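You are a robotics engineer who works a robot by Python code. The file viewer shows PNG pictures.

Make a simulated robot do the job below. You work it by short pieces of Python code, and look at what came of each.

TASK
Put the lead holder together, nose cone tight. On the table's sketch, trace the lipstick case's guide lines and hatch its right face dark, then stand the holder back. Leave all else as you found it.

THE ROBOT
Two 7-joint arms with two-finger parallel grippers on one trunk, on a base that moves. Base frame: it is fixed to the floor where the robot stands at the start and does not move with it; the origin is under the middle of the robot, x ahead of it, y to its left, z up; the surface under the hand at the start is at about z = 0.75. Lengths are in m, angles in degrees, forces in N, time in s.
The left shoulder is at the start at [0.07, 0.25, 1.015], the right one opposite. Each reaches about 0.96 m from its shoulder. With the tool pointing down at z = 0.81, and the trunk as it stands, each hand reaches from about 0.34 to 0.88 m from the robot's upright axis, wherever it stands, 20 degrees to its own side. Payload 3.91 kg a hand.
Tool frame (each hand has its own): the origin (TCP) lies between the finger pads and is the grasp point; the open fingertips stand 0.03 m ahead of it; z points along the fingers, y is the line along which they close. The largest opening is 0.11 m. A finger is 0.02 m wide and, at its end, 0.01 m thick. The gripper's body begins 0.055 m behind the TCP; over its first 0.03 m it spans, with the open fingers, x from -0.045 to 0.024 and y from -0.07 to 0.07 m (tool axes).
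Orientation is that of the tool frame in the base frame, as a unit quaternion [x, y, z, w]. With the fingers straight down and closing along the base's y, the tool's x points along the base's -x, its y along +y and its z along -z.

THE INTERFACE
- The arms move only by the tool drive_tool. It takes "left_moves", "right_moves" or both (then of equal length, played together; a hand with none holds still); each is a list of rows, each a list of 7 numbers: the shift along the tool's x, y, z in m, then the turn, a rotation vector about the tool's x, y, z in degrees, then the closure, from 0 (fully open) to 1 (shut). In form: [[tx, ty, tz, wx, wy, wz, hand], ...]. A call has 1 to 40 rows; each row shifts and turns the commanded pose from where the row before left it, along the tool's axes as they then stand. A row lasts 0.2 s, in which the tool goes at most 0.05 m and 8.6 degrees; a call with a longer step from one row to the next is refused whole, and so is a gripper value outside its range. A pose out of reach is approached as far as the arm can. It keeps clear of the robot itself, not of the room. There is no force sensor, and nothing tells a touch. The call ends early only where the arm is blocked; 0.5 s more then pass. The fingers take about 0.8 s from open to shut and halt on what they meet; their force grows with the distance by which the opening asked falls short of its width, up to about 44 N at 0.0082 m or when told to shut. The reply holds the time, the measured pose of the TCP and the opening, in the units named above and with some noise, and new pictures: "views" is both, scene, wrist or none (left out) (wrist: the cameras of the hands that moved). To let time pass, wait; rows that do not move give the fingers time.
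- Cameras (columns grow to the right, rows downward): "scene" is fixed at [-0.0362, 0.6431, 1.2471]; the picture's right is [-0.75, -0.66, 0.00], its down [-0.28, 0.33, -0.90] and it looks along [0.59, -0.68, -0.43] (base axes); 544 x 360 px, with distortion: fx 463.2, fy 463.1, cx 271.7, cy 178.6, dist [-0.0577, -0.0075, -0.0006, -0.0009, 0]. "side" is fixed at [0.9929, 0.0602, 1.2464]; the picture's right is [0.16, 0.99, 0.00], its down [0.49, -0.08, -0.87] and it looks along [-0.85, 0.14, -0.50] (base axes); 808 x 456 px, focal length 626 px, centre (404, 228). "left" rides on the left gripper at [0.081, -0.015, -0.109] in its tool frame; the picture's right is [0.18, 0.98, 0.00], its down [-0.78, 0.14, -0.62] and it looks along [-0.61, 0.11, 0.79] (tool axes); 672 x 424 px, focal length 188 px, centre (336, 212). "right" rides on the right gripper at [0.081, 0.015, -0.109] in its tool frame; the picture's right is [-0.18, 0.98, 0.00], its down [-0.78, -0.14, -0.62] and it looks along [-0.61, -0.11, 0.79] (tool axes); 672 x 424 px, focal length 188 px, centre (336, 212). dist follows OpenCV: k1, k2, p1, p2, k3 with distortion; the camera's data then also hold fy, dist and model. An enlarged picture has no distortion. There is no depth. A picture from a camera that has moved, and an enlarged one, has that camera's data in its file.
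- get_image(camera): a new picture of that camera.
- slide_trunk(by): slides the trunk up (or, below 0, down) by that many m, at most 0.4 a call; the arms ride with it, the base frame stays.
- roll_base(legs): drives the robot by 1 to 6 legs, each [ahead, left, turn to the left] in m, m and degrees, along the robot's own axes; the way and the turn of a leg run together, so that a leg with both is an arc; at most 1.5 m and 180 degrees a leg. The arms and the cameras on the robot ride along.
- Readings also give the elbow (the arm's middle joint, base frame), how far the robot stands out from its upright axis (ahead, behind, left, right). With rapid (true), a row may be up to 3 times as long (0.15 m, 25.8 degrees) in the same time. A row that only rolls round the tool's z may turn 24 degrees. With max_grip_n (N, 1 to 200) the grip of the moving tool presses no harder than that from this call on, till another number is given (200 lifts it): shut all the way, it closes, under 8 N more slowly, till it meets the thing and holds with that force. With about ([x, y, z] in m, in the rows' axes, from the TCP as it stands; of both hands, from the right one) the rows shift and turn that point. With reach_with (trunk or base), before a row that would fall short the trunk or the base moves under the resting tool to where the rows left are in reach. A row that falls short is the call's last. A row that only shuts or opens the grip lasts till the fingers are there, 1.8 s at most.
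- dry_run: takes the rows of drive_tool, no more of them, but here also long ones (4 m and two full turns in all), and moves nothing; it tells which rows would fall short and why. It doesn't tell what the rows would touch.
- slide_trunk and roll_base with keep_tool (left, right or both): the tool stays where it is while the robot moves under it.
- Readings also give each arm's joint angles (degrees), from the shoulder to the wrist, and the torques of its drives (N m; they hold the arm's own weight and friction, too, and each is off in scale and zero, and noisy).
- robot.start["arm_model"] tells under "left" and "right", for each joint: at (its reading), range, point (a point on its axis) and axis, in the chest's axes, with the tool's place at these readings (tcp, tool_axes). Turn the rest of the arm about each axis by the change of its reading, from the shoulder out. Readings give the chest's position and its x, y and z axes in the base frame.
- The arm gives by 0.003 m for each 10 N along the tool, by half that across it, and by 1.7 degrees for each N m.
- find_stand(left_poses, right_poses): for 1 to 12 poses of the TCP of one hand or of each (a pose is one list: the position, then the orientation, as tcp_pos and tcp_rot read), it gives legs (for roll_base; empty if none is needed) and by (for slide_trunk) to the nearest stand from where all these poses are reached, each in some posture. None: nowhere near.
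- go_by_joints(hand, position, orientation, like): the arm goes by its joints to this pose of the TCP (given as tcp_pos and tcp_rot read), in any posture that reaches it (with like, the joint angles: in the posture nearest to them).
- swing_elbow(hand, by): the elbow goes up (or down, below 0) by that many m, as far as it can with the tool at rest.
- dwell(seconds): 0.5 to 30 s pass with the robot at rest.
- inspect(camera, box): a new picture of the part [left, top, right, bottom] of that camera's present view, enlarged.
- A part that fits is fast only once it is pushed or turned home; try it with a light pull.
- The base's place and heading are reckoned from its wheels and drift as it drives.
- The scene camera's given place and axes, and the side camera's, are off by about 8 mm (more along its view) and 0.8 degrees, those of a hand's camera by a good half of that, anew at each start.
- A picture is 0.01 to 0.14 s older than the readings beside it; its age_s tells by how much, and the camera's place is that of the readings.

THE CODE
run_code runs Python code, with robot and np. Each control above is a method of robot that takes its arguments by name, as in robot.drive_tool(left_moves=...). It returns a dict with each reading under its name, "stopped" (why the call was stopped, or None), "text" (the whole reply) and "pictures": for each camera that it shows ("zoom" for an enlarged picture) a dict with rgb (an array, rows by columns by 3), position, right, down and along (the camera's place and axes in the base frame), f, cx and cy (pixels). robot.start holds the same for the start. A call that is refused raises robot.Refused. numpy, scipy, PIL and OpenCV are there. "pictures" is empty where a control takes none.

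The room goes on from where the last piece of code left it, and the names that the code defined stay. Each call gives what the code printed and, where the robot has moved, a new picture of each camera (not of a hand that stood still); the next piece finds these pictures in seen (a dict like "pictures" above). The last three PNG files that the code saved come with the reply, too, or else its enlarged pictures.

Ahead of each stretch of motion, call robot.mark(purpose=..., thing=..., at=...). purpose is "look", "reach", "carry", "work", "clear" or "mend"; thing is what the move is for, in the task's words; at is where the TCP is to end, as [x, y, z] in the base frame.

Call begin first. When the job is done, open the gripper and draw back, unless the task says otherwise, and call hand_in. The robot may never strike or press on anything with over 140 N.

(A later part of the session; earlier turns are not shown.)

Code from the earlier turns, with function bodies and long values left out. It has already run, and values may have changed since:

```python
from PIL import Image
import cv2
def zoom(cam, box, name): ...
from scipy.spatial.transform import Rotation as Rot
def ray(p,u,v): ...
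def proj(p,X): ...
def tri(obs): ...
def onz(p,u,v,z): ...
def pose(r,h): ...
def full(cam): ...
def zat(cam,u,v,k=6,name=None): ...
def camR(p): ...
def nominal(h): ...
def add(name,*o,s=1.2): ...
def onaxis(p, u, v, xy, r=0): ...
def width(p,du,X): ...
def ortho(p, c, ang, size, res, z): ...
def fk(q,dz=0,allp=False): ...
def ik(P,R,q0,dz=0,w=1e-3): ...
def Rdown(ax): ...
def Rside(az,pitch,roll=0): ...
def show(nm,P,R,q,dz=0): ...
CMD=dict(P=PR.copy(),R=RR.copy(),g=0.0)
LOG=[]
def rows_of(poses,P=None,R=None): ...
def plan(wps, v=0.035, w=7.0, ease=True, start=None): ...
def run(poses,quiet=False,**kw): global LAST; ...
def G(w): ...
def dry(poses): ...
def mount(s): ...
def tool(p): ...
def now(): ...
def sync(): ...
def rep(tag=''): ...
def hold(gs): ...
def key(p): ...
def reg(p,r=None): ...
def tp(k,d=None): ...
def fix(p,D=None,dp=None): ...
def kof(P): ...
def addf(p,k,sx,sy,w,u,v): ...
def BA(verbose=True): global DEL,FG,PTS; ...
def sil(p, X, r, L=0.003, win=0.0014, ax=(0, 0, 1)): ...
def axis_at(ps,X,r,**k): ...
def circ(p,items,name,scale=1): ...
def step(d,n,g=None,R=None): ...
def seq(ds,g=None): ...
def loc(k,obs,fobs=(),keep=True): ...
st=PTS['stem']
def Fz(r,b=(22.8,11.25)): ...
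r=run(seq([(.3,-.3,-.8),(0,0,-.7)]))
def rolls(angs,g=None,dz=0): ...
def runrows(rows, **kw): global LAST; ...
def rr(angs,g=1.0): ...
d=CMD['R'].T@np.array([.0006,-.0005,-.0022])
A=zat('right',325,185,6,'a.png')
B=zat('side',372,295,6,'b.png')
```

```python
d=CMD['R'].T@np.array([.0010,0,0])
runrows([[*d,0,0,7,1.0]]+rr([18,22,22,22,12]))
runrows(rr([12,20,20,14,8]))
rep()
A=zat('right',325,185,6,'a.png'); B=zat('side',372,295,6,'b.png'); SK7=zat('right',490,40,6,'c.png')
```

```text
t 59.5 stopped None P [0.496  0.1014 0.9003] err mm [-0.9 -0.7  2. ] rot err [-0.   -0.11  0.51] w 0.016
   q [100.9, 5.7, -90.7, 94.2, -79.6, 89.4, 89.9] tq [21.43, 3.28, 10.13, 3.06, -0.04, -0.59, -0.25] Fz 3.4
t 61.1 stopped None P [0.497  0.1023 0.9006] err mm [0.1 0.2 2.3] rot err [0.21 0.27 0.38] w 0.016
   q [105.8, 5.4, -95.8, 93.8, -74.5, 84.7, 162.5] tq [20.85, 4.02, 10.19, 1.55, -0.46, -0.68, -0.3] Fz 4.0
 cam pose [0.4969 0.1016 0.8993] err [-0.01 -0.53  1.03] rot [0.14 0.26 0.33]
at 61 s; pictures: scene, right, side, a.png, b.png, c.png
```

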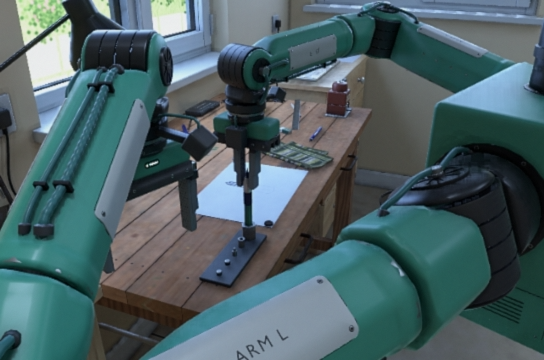

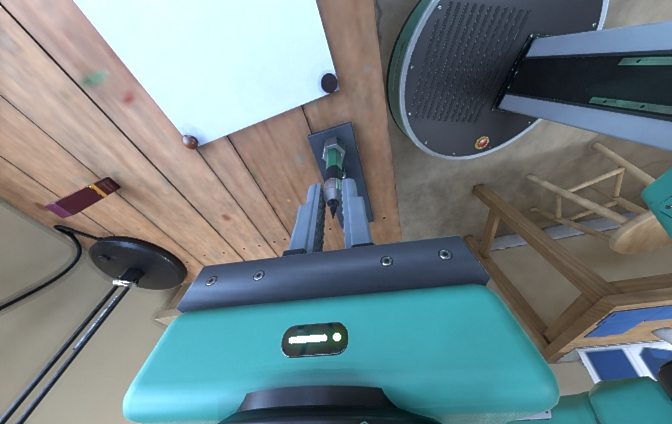

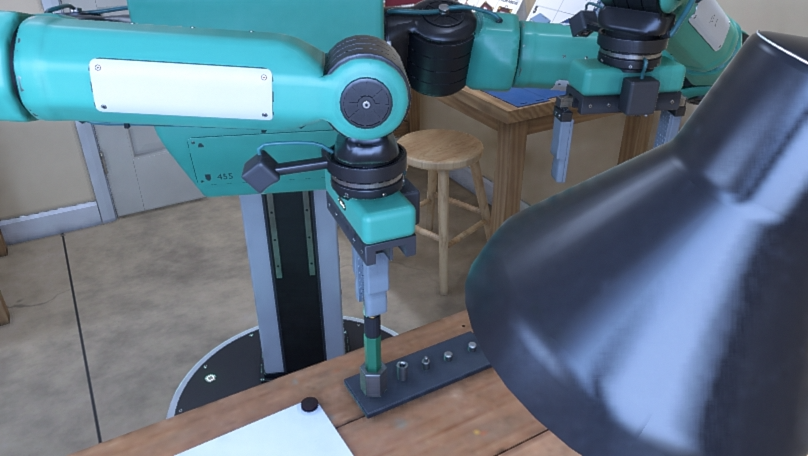

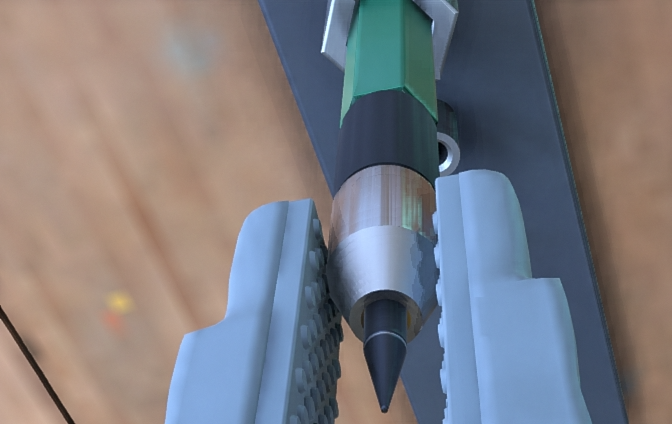

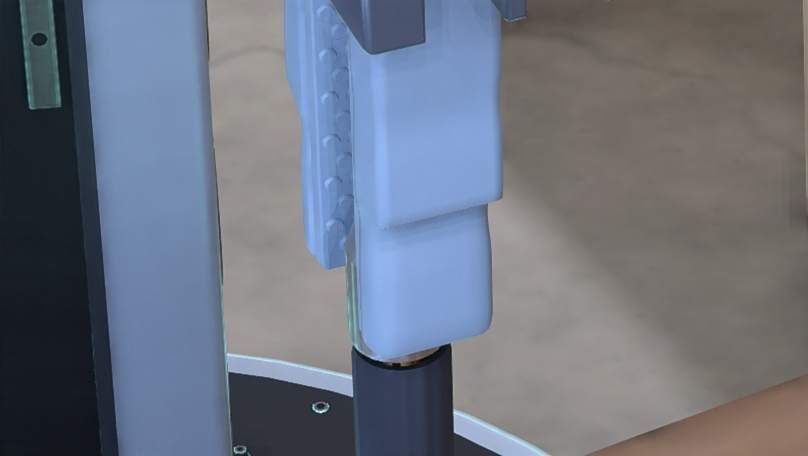

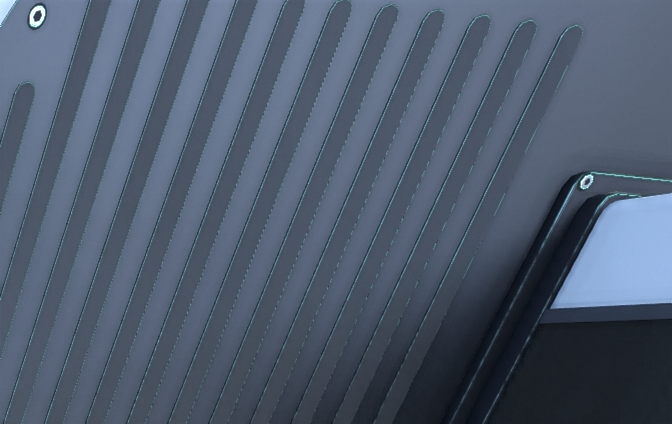

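```python
runrows([[0,0,-.001,0,0,0,G(.016)],[0,0,0,0,0,0,G(.028)]]+rr([-12]+[-23.5]*12+[-16,-8],G(.028)))
rep()
A=zat('right',325,185,6,'a.png'); B=zat('side',372,295,6,'b.png'); C=zat('left',95,210,6,'c.png')
```

```text
t 64.9 stopped None P [0.4983 0.1001 0.8984] err mm [ 1.4 -2.  -0.9] rot err [0.24 0.28 0.26] w 0.0283
   q [93.2, 5.4, -82.6, 93.9, -86.2, 97.2, -153.3] tq [23.58, 1.73, 11.45, 3.3, -0.11, -0.42, -0.26] Fz -1.2
 cam pose [0.4981 0.1023 0.8983] err [ 1.24  0.18 -1.04] rot [0.2  0.3  0.23]
at 65 s; pictures: scene, right, side, a.png, b.png, c.png
```

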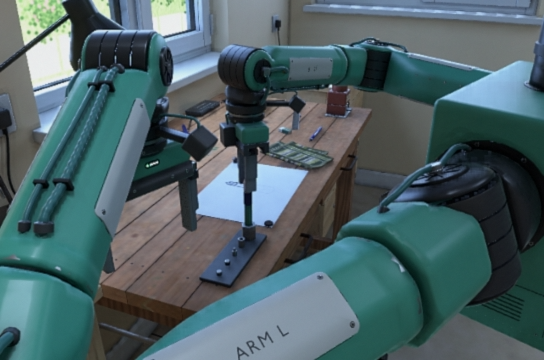

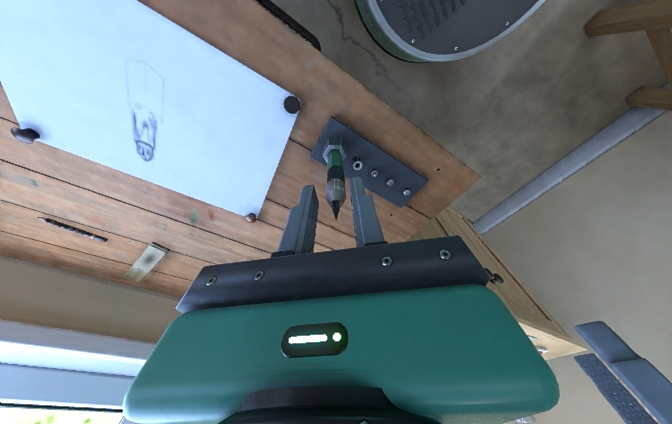

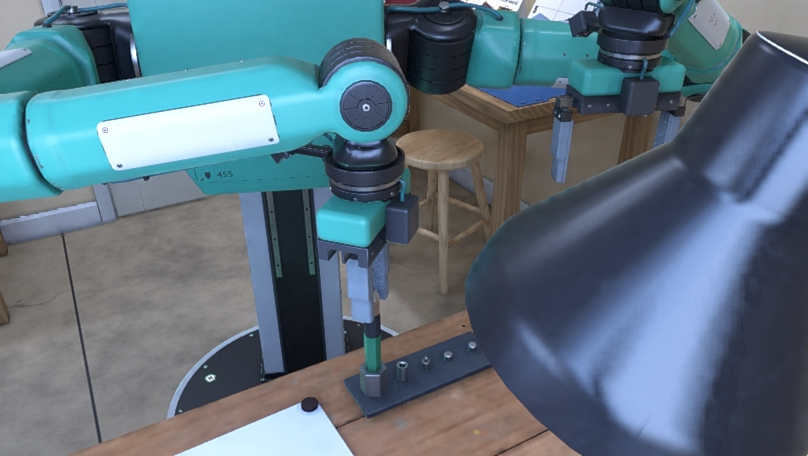

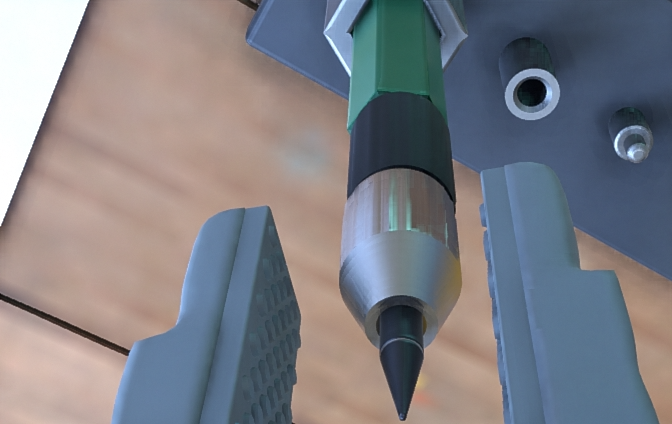

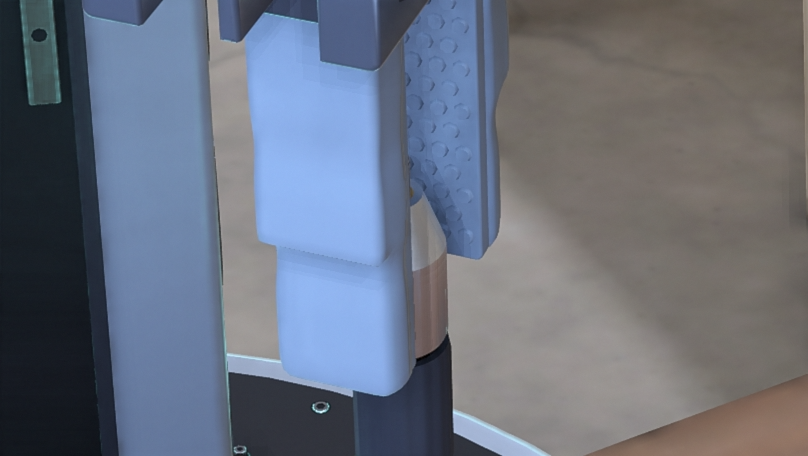

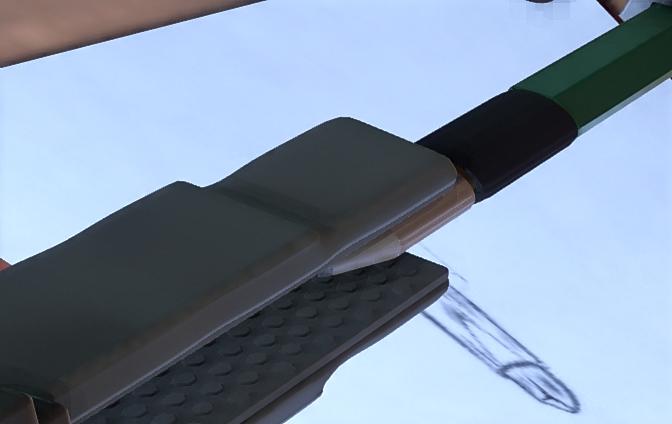

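```python
SK8=zat('right',150,92,6,'c.png');SK9=zat('right',150,130,6);SK10=zat('right',270,115,6);SK11=zat('right',56,125,6);A14=A;k14=reg(A,LAST)
runrows([[0,.0018,0,0,0,0,G(.022)],[0,0,0,0,0,0,G(.016)],[0,0,0,0,0,0,1.0],[0,0,.0006,0,0,6,1.0]]+rr([16,20,20,12]))
for i in range(4):
    if LAST['right_joint torques'][6]>-.15: break
    runrows(rr([12,18,18,12]))
rep()
A=zat('right',325,185,6,'a.png'); B=zat('side',372,295,6,'b.png')
```

```text
t 67.0 stopped None P [0.4966 0.1026 0.8982] err mm [ 1.3 -0.3 -0.5] rot err [ 0.08 -0.35  0.29] w 0.0159
   q [94.6, 5.4, -84.2, 94.6, -85.5, 95.7, -78.6] tq [21.67, 1.7, 10.23, 4.33, 0.34, -0.55, -0.35] Fz 3.0
t 68.1 stopped None P [0.4964 0.1024 0.898 ] err mm [ 1.1 -0.5 -0.7] rot err [ 0.14 -0.39 -0.02] w 0.0159
   q [96.8, 5.6, -86.4, 94.6, -83.5, 93.4, -18.6] tq [21.87, 2.04, 10.22, 3.71, 0.29, -0.28, -0.26] Fz 2.7
t 69.5 stopped None P [0.4971 0.1028 0.8979] err mm [ 1.8 -0.1 -0.8] rot err [-0.01 -0.26  0.05] w 0.0159
   q [98.6, 5.5, -88.5, 94.2, -81.6, 91.7, 40.8] tq [23.03, 2.99, 11.21, 3.25, 0.04, -0.5, -0.28] Fz -0.2
t 70.6 stopped None P [0.4971 0.1029 0.8977] err mm [ 1.8 -0.  -1. ] rot err [-0.02 -0.23  0.18] w 0.0159
   q [101.0, 5.5, -91.1, 94.3, -79.5, 89.1, 100.4] tq [22.24, 3.67, 11.46, 2.9, 0.21, -0.31, -0.28] Fz 0.3
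t 72.2 stopped None P [0.4953 0.1025 0.8977] err mm [-0.  -0.4 -1. ] rot err [ 0.21 -0.29  0.14] w 0.0159
   q [105.1, 5.5, -95.2, 94.4, -75.7, 84.9, 159.4] tq [23.04, 3.6, 11.82, 2.0, 0.09, -0.28, -0.32] Fz -1.2
 cam pose [0.4961 0.1022 0.897 ] err [ 0.75 -0.77 -1.72] rot [ 0.24 -0.28  0.23]
at 72 s; pictures: scene, right, side, c.png, a.png, b.png
```

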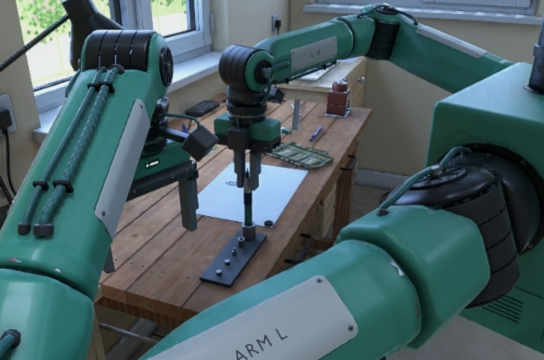

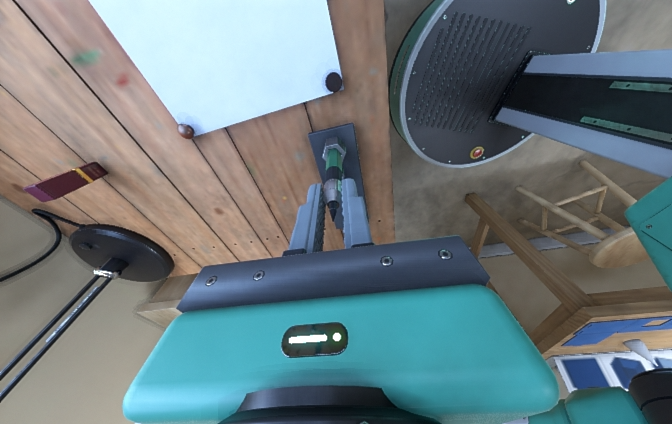

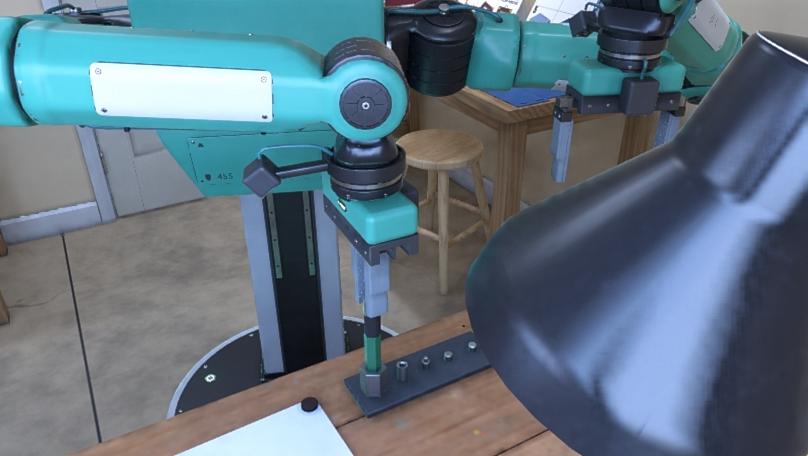

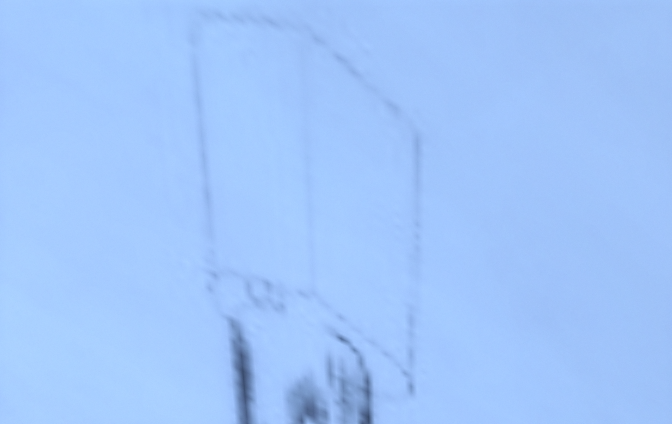

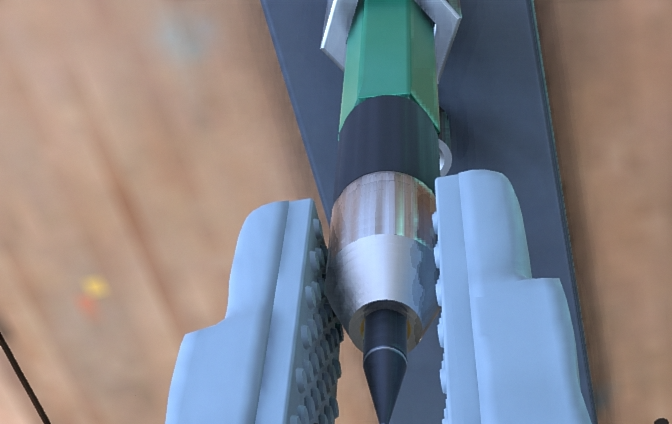

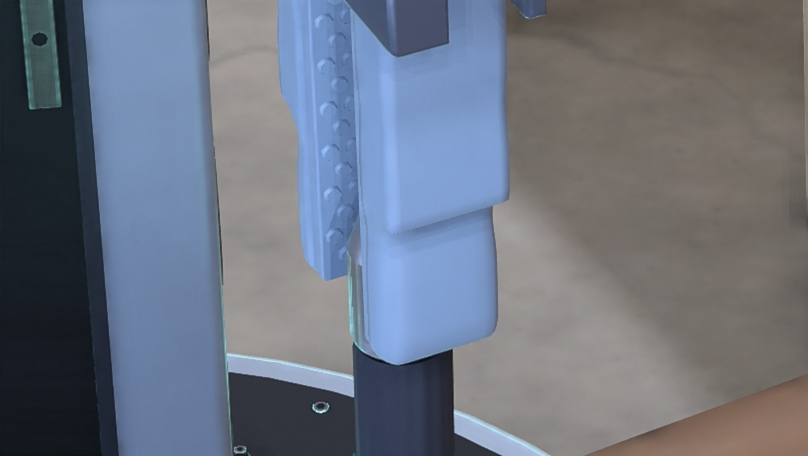

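```python
runrows([[0,0,0,0,0,0,G(.016)],[0,0,0,0,0,0,G(.028)]]+rr([-12]+[-23.5]*10+[-16,-8],G(.028)))
rep()
A=zat('right',325,190,6,'a.png'); B=zat('side',372,295,6,'b.png'); C=zat('left',95,210,6,'c.png')
```

```text
t 76.0 stopped None P [0.4966 0.1028 0.8984] err mm [ 1.3 -0.1 -0.3] rot err [0.08 0.25 0.  ] w 0.0276
   q [93.9, 5.2, -82.9, 93.9, -85.4, 97.0, -109.8] tq [23.37, 2.23, 11.37, 3.43, -0.16, -0.48, -0.26] Fz -0.9
 cam pose [0.496  0.103  0.8977] err [ 0.66  0.11 -0.99] rot [-0.05  0.34  0.12]
at 76 s; pictures: scene, right, side, a.png, b.png, c.png
```

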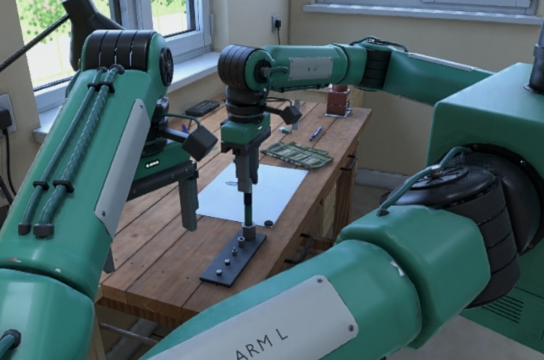

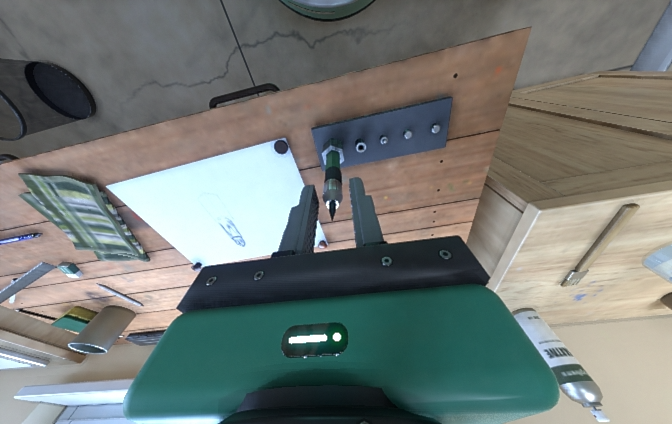

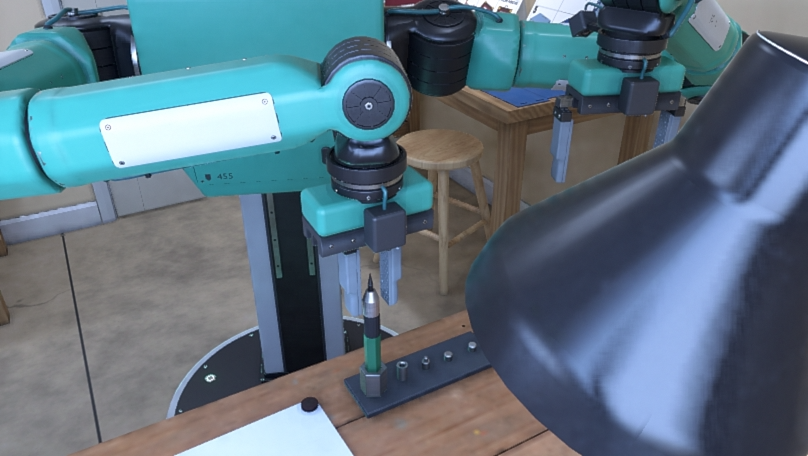

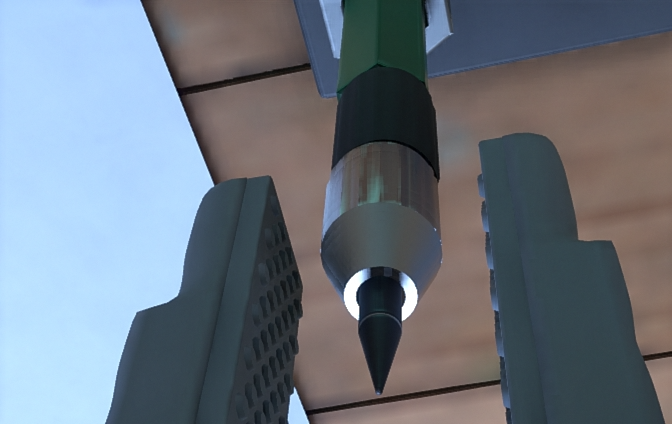

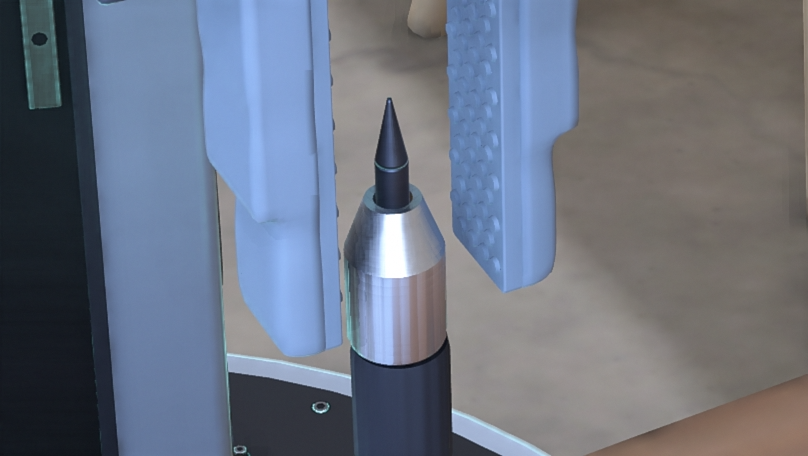

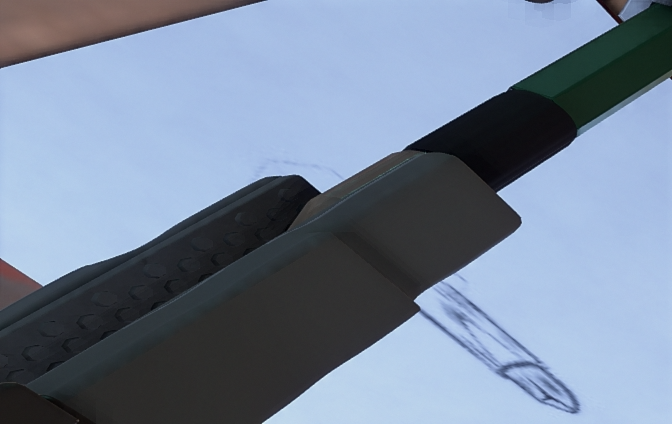

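```python
SK12=zat('right',220,215,6,'c.png');A15=A;k15=reg(A,LAST)
runrows([[0,-.0005,0,0,0,0,G(.022)],[0,0,0,0,0,0,G(.016)],[0,0,0,0,0,0,1.0],[0,0,.0003,0,0,6,1.0]]+rr([12,12,10]))
for i in range(5):
    if LAST['right_joint torques'][6]>-.18: break
    runrows(rr([10,14,10,6]))
rep()
A=zat('right',325,185,6,'a.png'); B=zat('side',372,320,6,'b.png')
```

```text
t 78.6 stopped None P [0.4968 0.1037 0.8982] err mm [ 1.3  1.2 -0.2] rot err [ 0.23 -0.04  0.27] w 0.0156
   q [95.8, 5.5, -84.8, 94.1, -83.9, 95.0, -70.0] tq [22.68, 2.83, 11.41, 3.46, -0.07, -0.33, -0.3] Fz -0.1
t 79.9 stopped None P [0.4963 0.1037 0.8981] err mm [ 0.8  1.2 -0.3] rot err [ 0.04 -0.16  0.07] w 0.0155
   q [97.0, 5.5, -86.0, 94.3, -83.1, 93.9, -29.8] tq [22.56, 2.64, 11.07, 3.32, 0.34, -0.05, -0.28] Fz 0.6
t 81.0 stopped None P [0.4964 0.1036 0.898 ] err mm [ 0.9  1.1 -0.4] rot err [ 0.2  -0.43  0.29] w 0.0155
   q [98.2, 5.7, -87.4, 94.5, -82.2, 92.4, 9.9] tq [22.86, 3.34, 10.99, 3.32, 0.3, -0.29, -0.28] Fz 0.3
t 82.0 stopped None P [0.4971 0.1035 0.8979] err mm [ 1.6  1.  -0.5] rot err [ 0.08 -0.22  0.41] w 0.0156
   q [99.6, 5.6, -89.0, 94.2, -80.7, 91.1, 49.3] tq [23.1, 2.73, 11.0, 3.1, 0.19, -0.24, -0.29] Fz 0.1
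t 83.3 stopped None P [0.4965 0.1035 0.8979] err mm [ 1.   1.  -0.5] rot err [ 0.11 -0.23  0.08] w 0.0155
   q [101.8, 5.6, -91.5, 94.3, -78.7, 88.7, 89.3] tq [22.11, 2.4, 11.48, 2.5, 0.15, -0.46, -0.31] Fz 0.4
t 84.5 stopped None P [0.497  0.1021 0.8967] err mm [ 1.5 -0.4 -1.7] rot err [-0.36  0.01  0.4 ] w 0.0155
   q [103.8, 5.2, -93.8, 93.8, -76.6, 86.8, 128.3] tq [22.99, 4.0, 11.16, 2.25, -0.25, -0.67, -0.3] Fz -0.1
 cam pose [0.4961 0.102  0.8963] err [ 0.59 -0.48 -2.07] rot [-0.27  0.03  0.42]
at 84 s; pictures: scene, right, side, c.png, a.png, b.png
```

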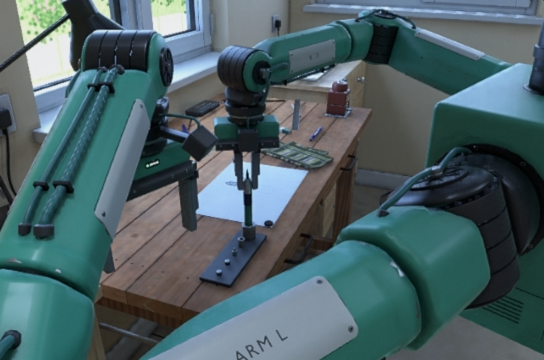

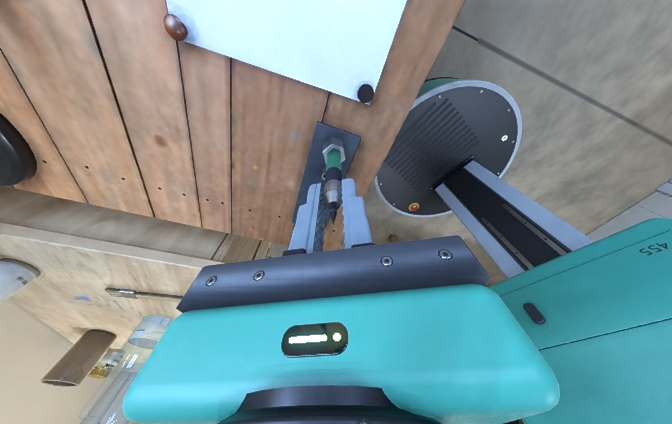

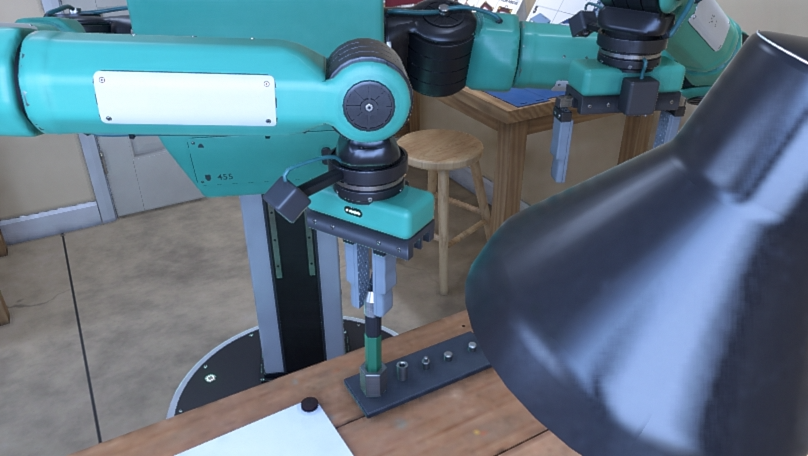

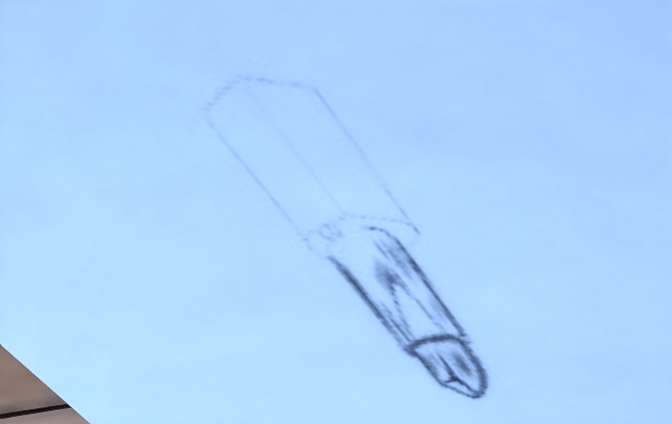

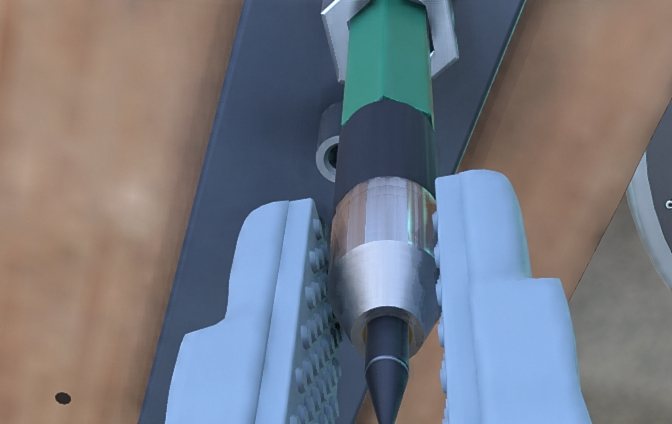

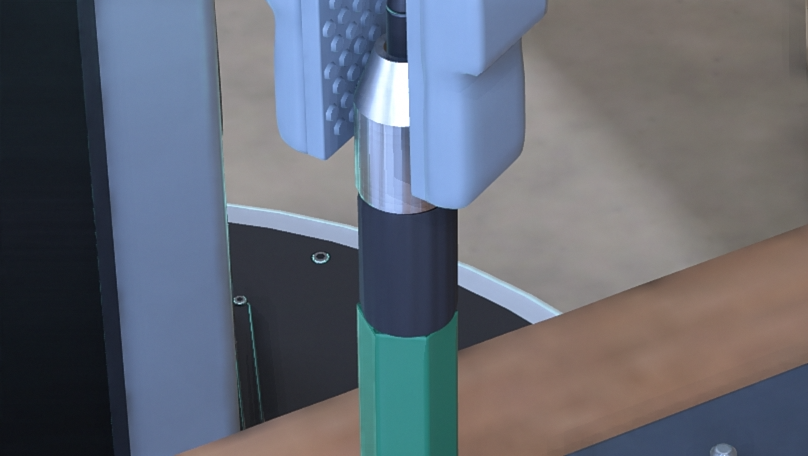

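```python
Bb=B;Ab=A
runrows(rr([7,8,7]))
A=zat('right',325,185,6); B=zat('side',372,320,6)
def crop(p,b,k): return cv2.resize(p['rgb'][b[1]:b[3],b[0]:b[2]],None,fx=k,fy=k,interpolation=cv2.INTER_CUBIC)
Image.fromarray(np.hstack([crop(p,(340,20,470,240),4) for p in (Bb,B)])).save('a.png')
Image.fromarray(np.hstack([crop(p,(320,150,450,370),4) for p in (Ab,A)])).save('b.png')
```

```text
t 85.4 stopped None P [0.4961 0.1035 0.8968] err mm [ 0.6  1.  -1.6] rot err [ 0.23 -0.28  0.17] w 0.0155
   q [105.1, 5.5, -95.2, 94.4, -75.7, 84.9, 150.5] tq [21.95, 3.67, 11.31, 2.52, 0.28, -0.45, -0.29] Fz 0.9
at 85 s; pictures: scene, right, side, a.png, b.png
```

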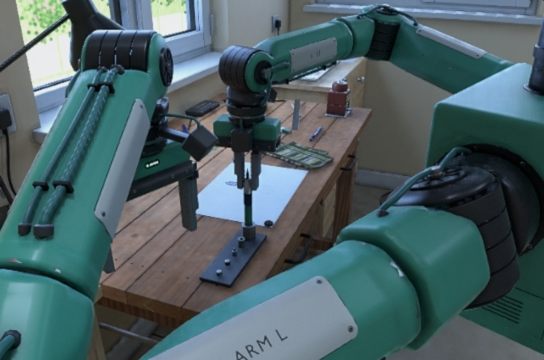

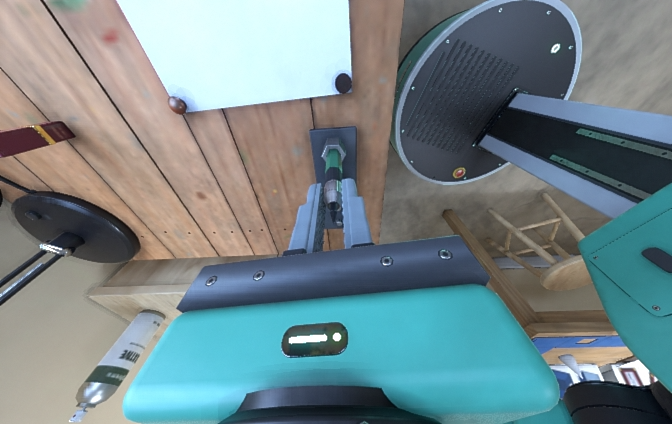

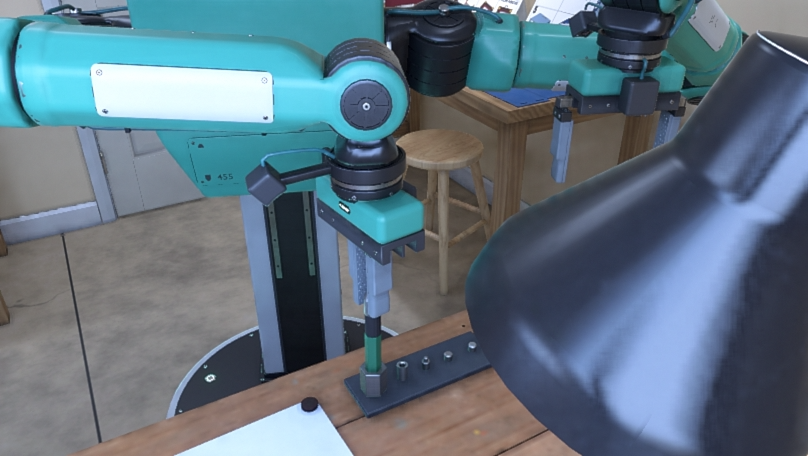

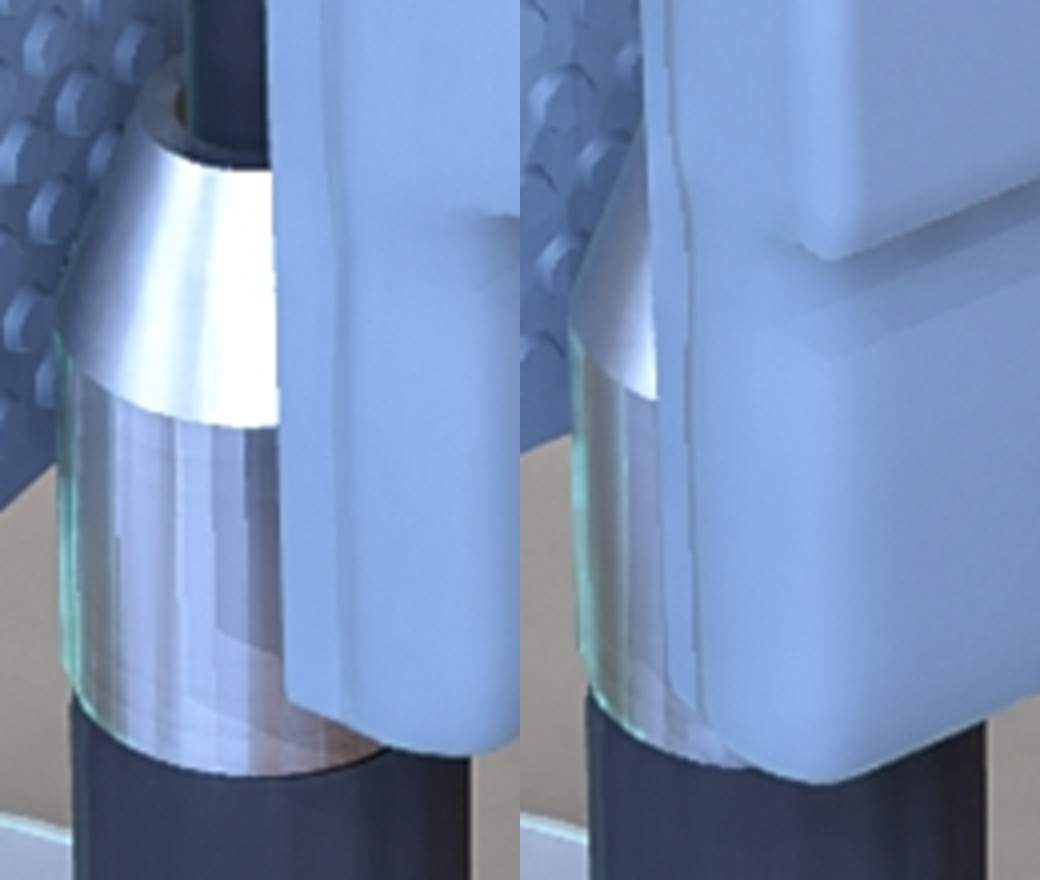

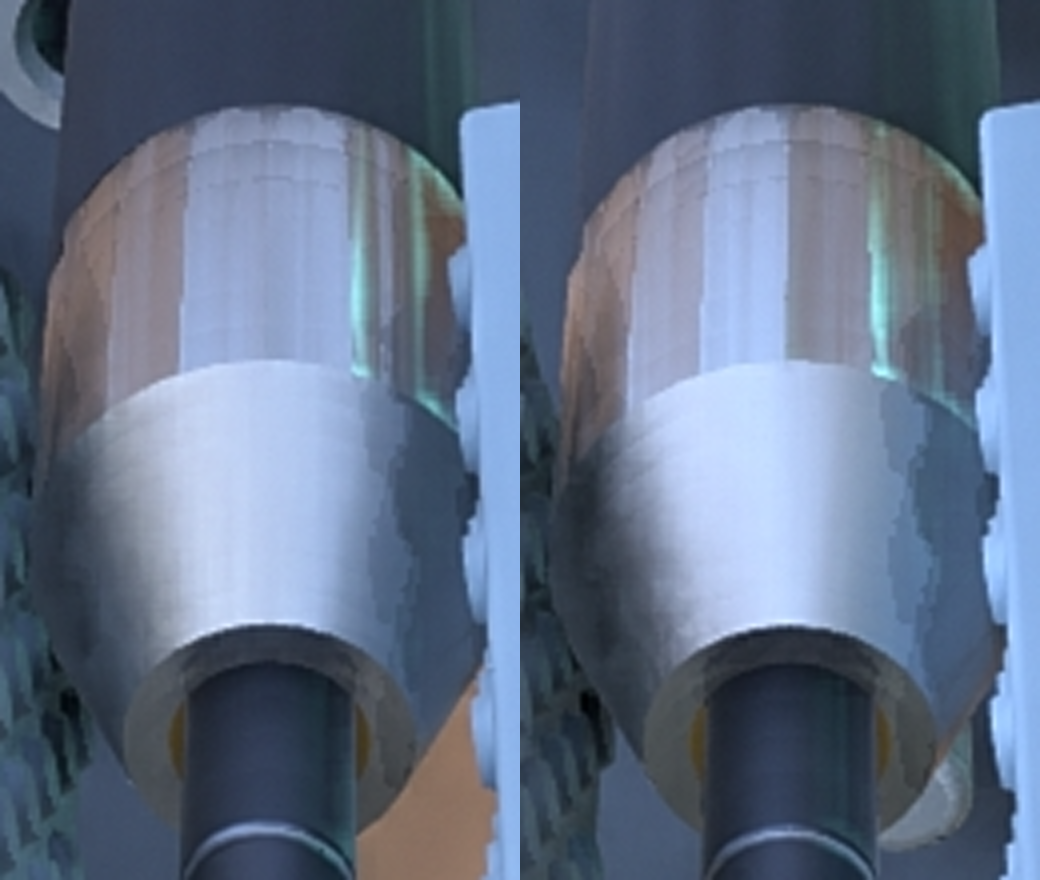

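```python
runrows([[0,0,0,0,0,0,G(.016)],[0,0,0,0,0,0,G(.028)]]+rr([-12]+[-23.5]*9+[-16,-8],G(.028)))
rep()
A=zat('right',325,190,6,'a.png'); B=zat('side',372,295,6,'b.png')
```

```text
t 88.6 stopped None P [0.4962 0.1027 0.8978] err mm [ 0.7  0.2 -0.6] rot err [-0.13  0.34  0.31] w 0.0278
   q [94.5, 5.2, -83.5, 93.8, -85.0, 96.5, -95.8] tq [22.92, 1.99, 11.12, 3.09, -0.19, -0.5, -0.25] Fz 0.1
 cam pose [0.496  0.1031 0.897 ] err [ 0.57  0.67 -1.42] rot [-0.08  0.37  0.5 ]
at 89 s; pictures: scene, right, side, a.png, b.png
```

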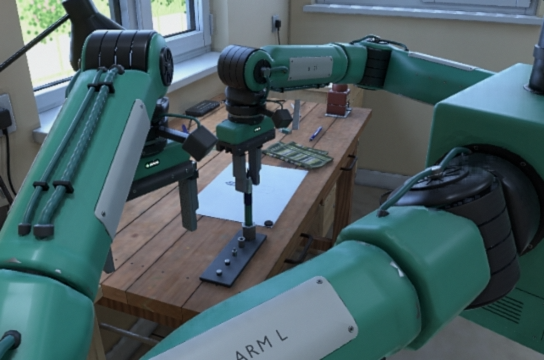

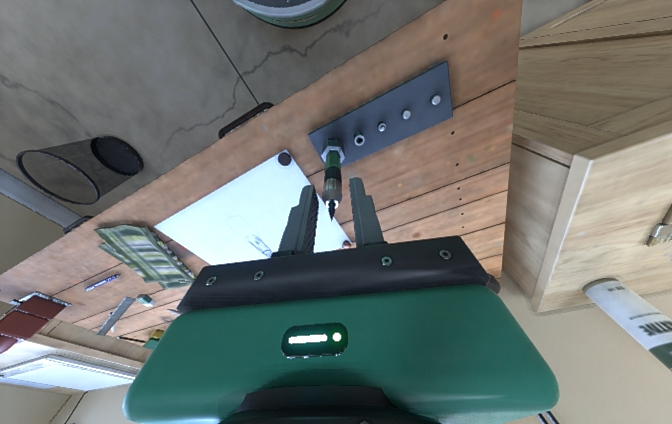

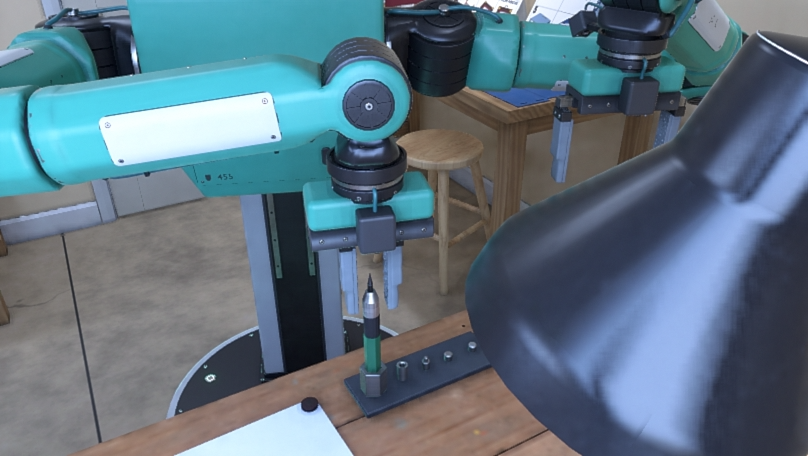

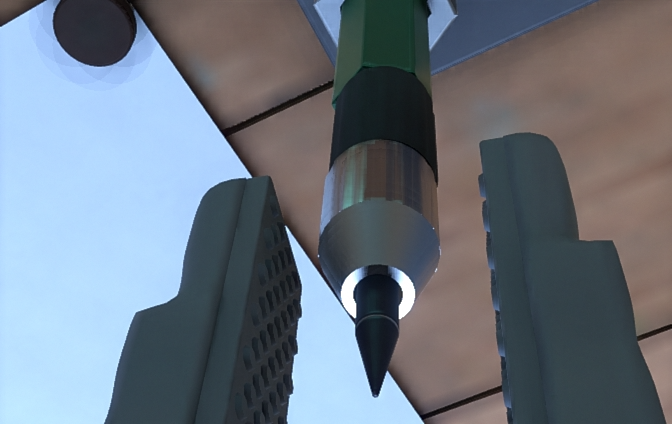

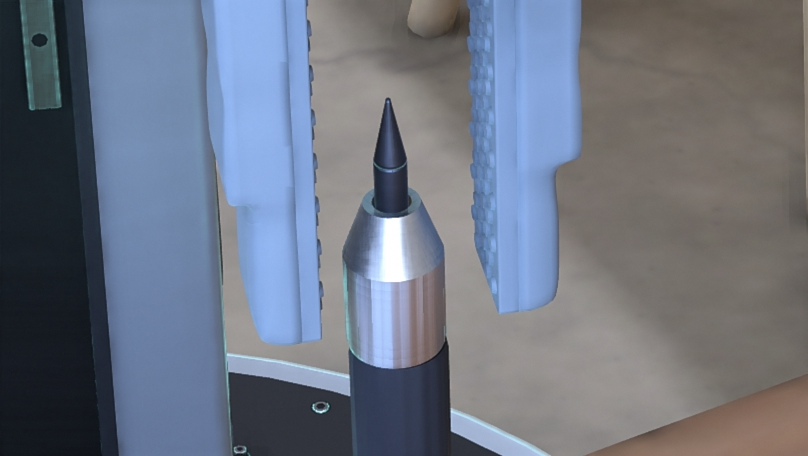

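```python
Bfree=B;Afree=A
runrows([[0,-.0008,0,0,0,0,G(.022)],[0,0,0,0,0,0,G(.016)],[0,0,0,0,0,0,1.0],[0,0,.0003,0,0,6,1.0]]+rr([12,12,10]))
IM=[zat('right',325,195,6)]
for i in range(3):
    if LAST['right_joint torques'][6]>-.18: break
    runrows(rr([10,14,10,6])); IM.append(zat('right',325,195,6))
rep()
B=zat('side',372,320,6,'b.png')
Image.fromarray(np.hstack([crop(p,(320,60,450,390),2.5) for p in IM])).save('a.png')
```

```text
t 91.0 stopped None P [0.4977 0.1009 0.8977] err mm [ 2.2 -0.8 -0.4] rot err [-0.07  0.14 -0.03] w 0.0146
   q [95.4, 5.4, -84.5, 93.9, -84.2, 95.5, -55.4] tq [23.47, 3.24, 11.22, 2.58, -0.46, -0.33, -0.28] Fz -0.7
t 92.3 stopped None P [0.4958 0.0993 0.8961] err mm [ 0.3 -2.4 -2. ] rot err [0.32 0.04 0.29] w 0.0146
   q [97.1, 5.7, -86.3, 94.2, -82.7, 93.5, -15.9] tq [21.41, 3.76, 10.64, 3.33, -0.09, -0.34, -0.26] Fz 2.6
t 93.5 stopped None P [0.4953 0.1007 0.897 ] err mm [-0.2 -1.  -1.1] rot err [ 0.16 -0.04  0.18] w 0.0146
   q [98.5, 5.8, -87.7, 94.3, -81.6, 92.2, 24.2] tq [22.04, 3.55, 10.03, 2.97, 0.04, -0.05, -0.24] Fz 2.9
t 94.6 stopped None P [0.4948 0.1007 0.8971] err mm [-0.7 -1.  -1. ] rot err [ 0.27 -0.18  0.1 ] w 0.0146
   q [100.0, 5.9, -89.4, 94.6, -80.3, 90.5, 64.2] tq [22.81, 3.19, 10.58, 2.81, 0.14, 0.11, -0.26] Fz 1.1
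 cam pose [0.4949 0.1008 0.8974] err [-0.63 -0.84 -0.66] rot [ 0.27 -0.12  0.16]
at 95 s; pictures: scene, right, side, b.png, a.png
```

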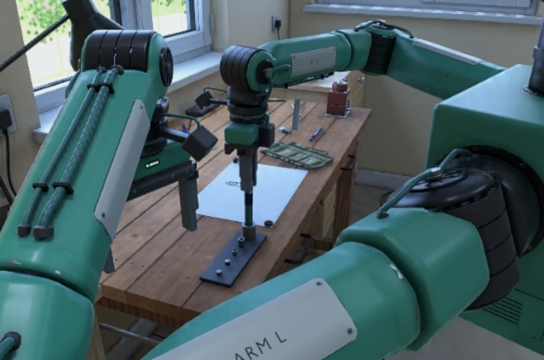

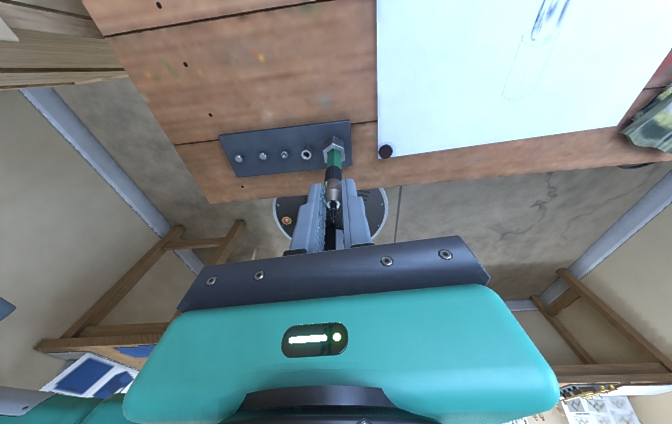

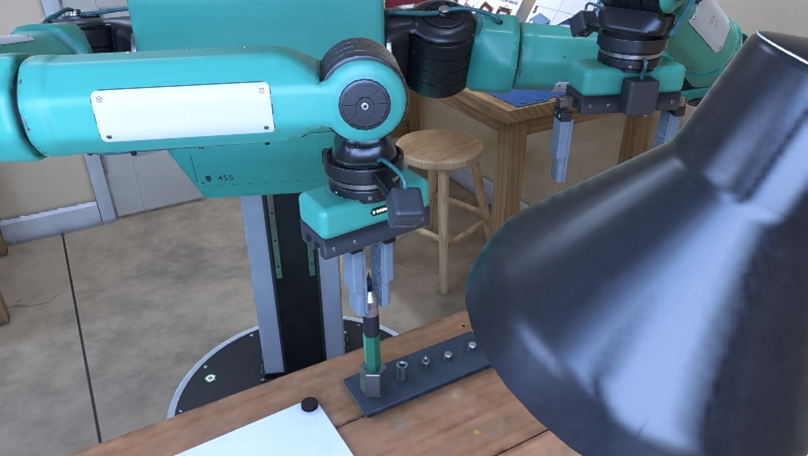

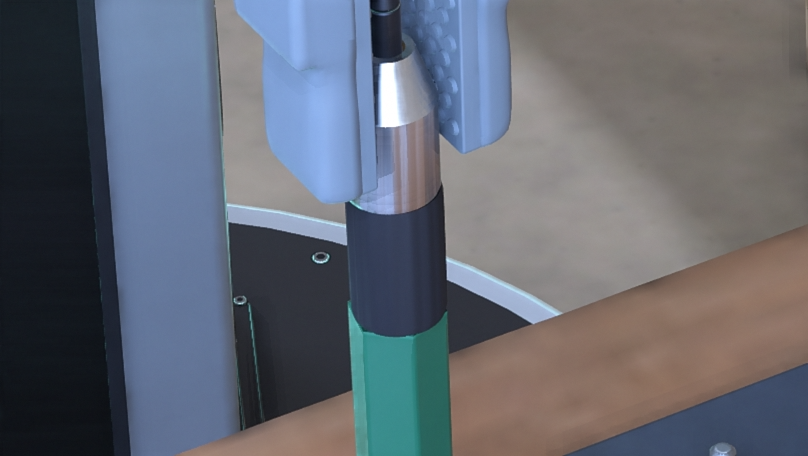

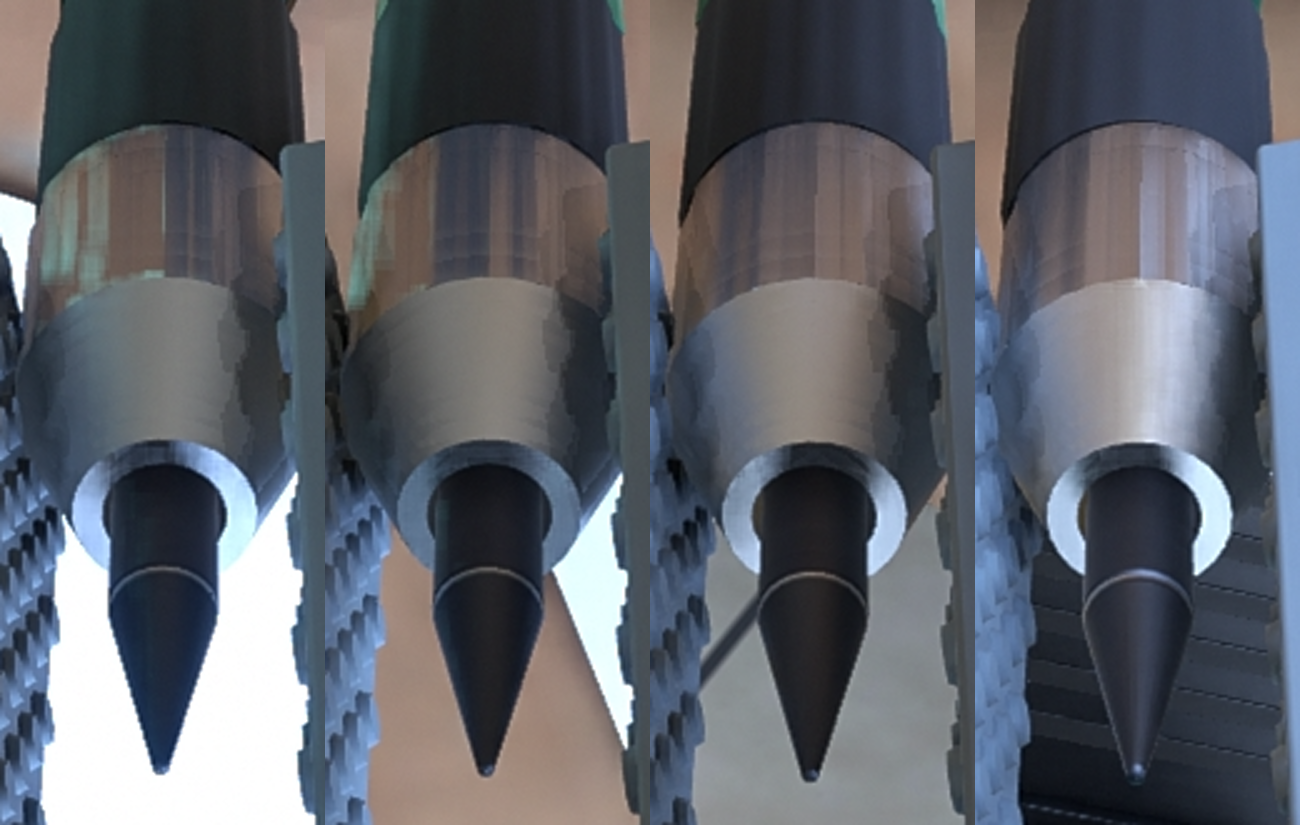

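```python
d=CMD['R'].T@np.array([.0012,.0008,-.0003])
runrows([[*d,0,0,7,1.0]]+rr([14,12,7])); IM=[IM[-1],zat('right',325,195,6)]
for a in ([10,12,8],[10,12,8]):
    if LAST['right_joint torques'][6]>-.15: break
    runrows(rr(a)); IM.append(zat('right',325,195,6))
rep()
B=zat('side',372,320,6,'b.png')
Image.fromarray(np.hstack([crop(p,(320,60,450,390),2.5) for p in IM])).save('a.png')
```

```text
t 95.7 stopped None P [0.4964 0.1012 0.897 ] err mm [-0.3 -1.3 -0.8] rot err [0.05 0.34 0.55] w 0.0146
   q [102.3, 5.6, -92.1, 93.8, -77.7, 88.2, 102.8] tq [22.2, 3.41, 10.5, 2.04, -0.23, -0.7, -0.18] Fz 1.9
t 96.6 stopped None P [0.4964 0.1011 0.897 ] err mm [-0.3 -1.4 -0.8] rot err [0.13 0.32 0.58] w 0.0146
   q [103.9, 5.6, -93.8, 93.9, -76.2, 86.5, 132.4] tq [23.1, 3.36, 11.17, 1.44, -0.23, -0.64, -0.15] Fz -0.2
t 97.6 stopped None P [0.4969 0.1025 0.898 ] err mm [0.2 0.  0.2] rot err [0.   0.   0.45] w 0.0147
   q [105.9, 5.4, -96.0, 94.0, -74.6, 84.5, 162.1] tq [22.68, 5.16, 11.0, 0.86, -0.42, -0.14, -0.11] Fz 0.5
 cam pose [0.4973 0.1028 0.8965] err [ 0.58  0.38 -1.28] rot [-0.06  0.03  0.18]
at 98 s; pictures: scene, right, side, b.png, a.png
```

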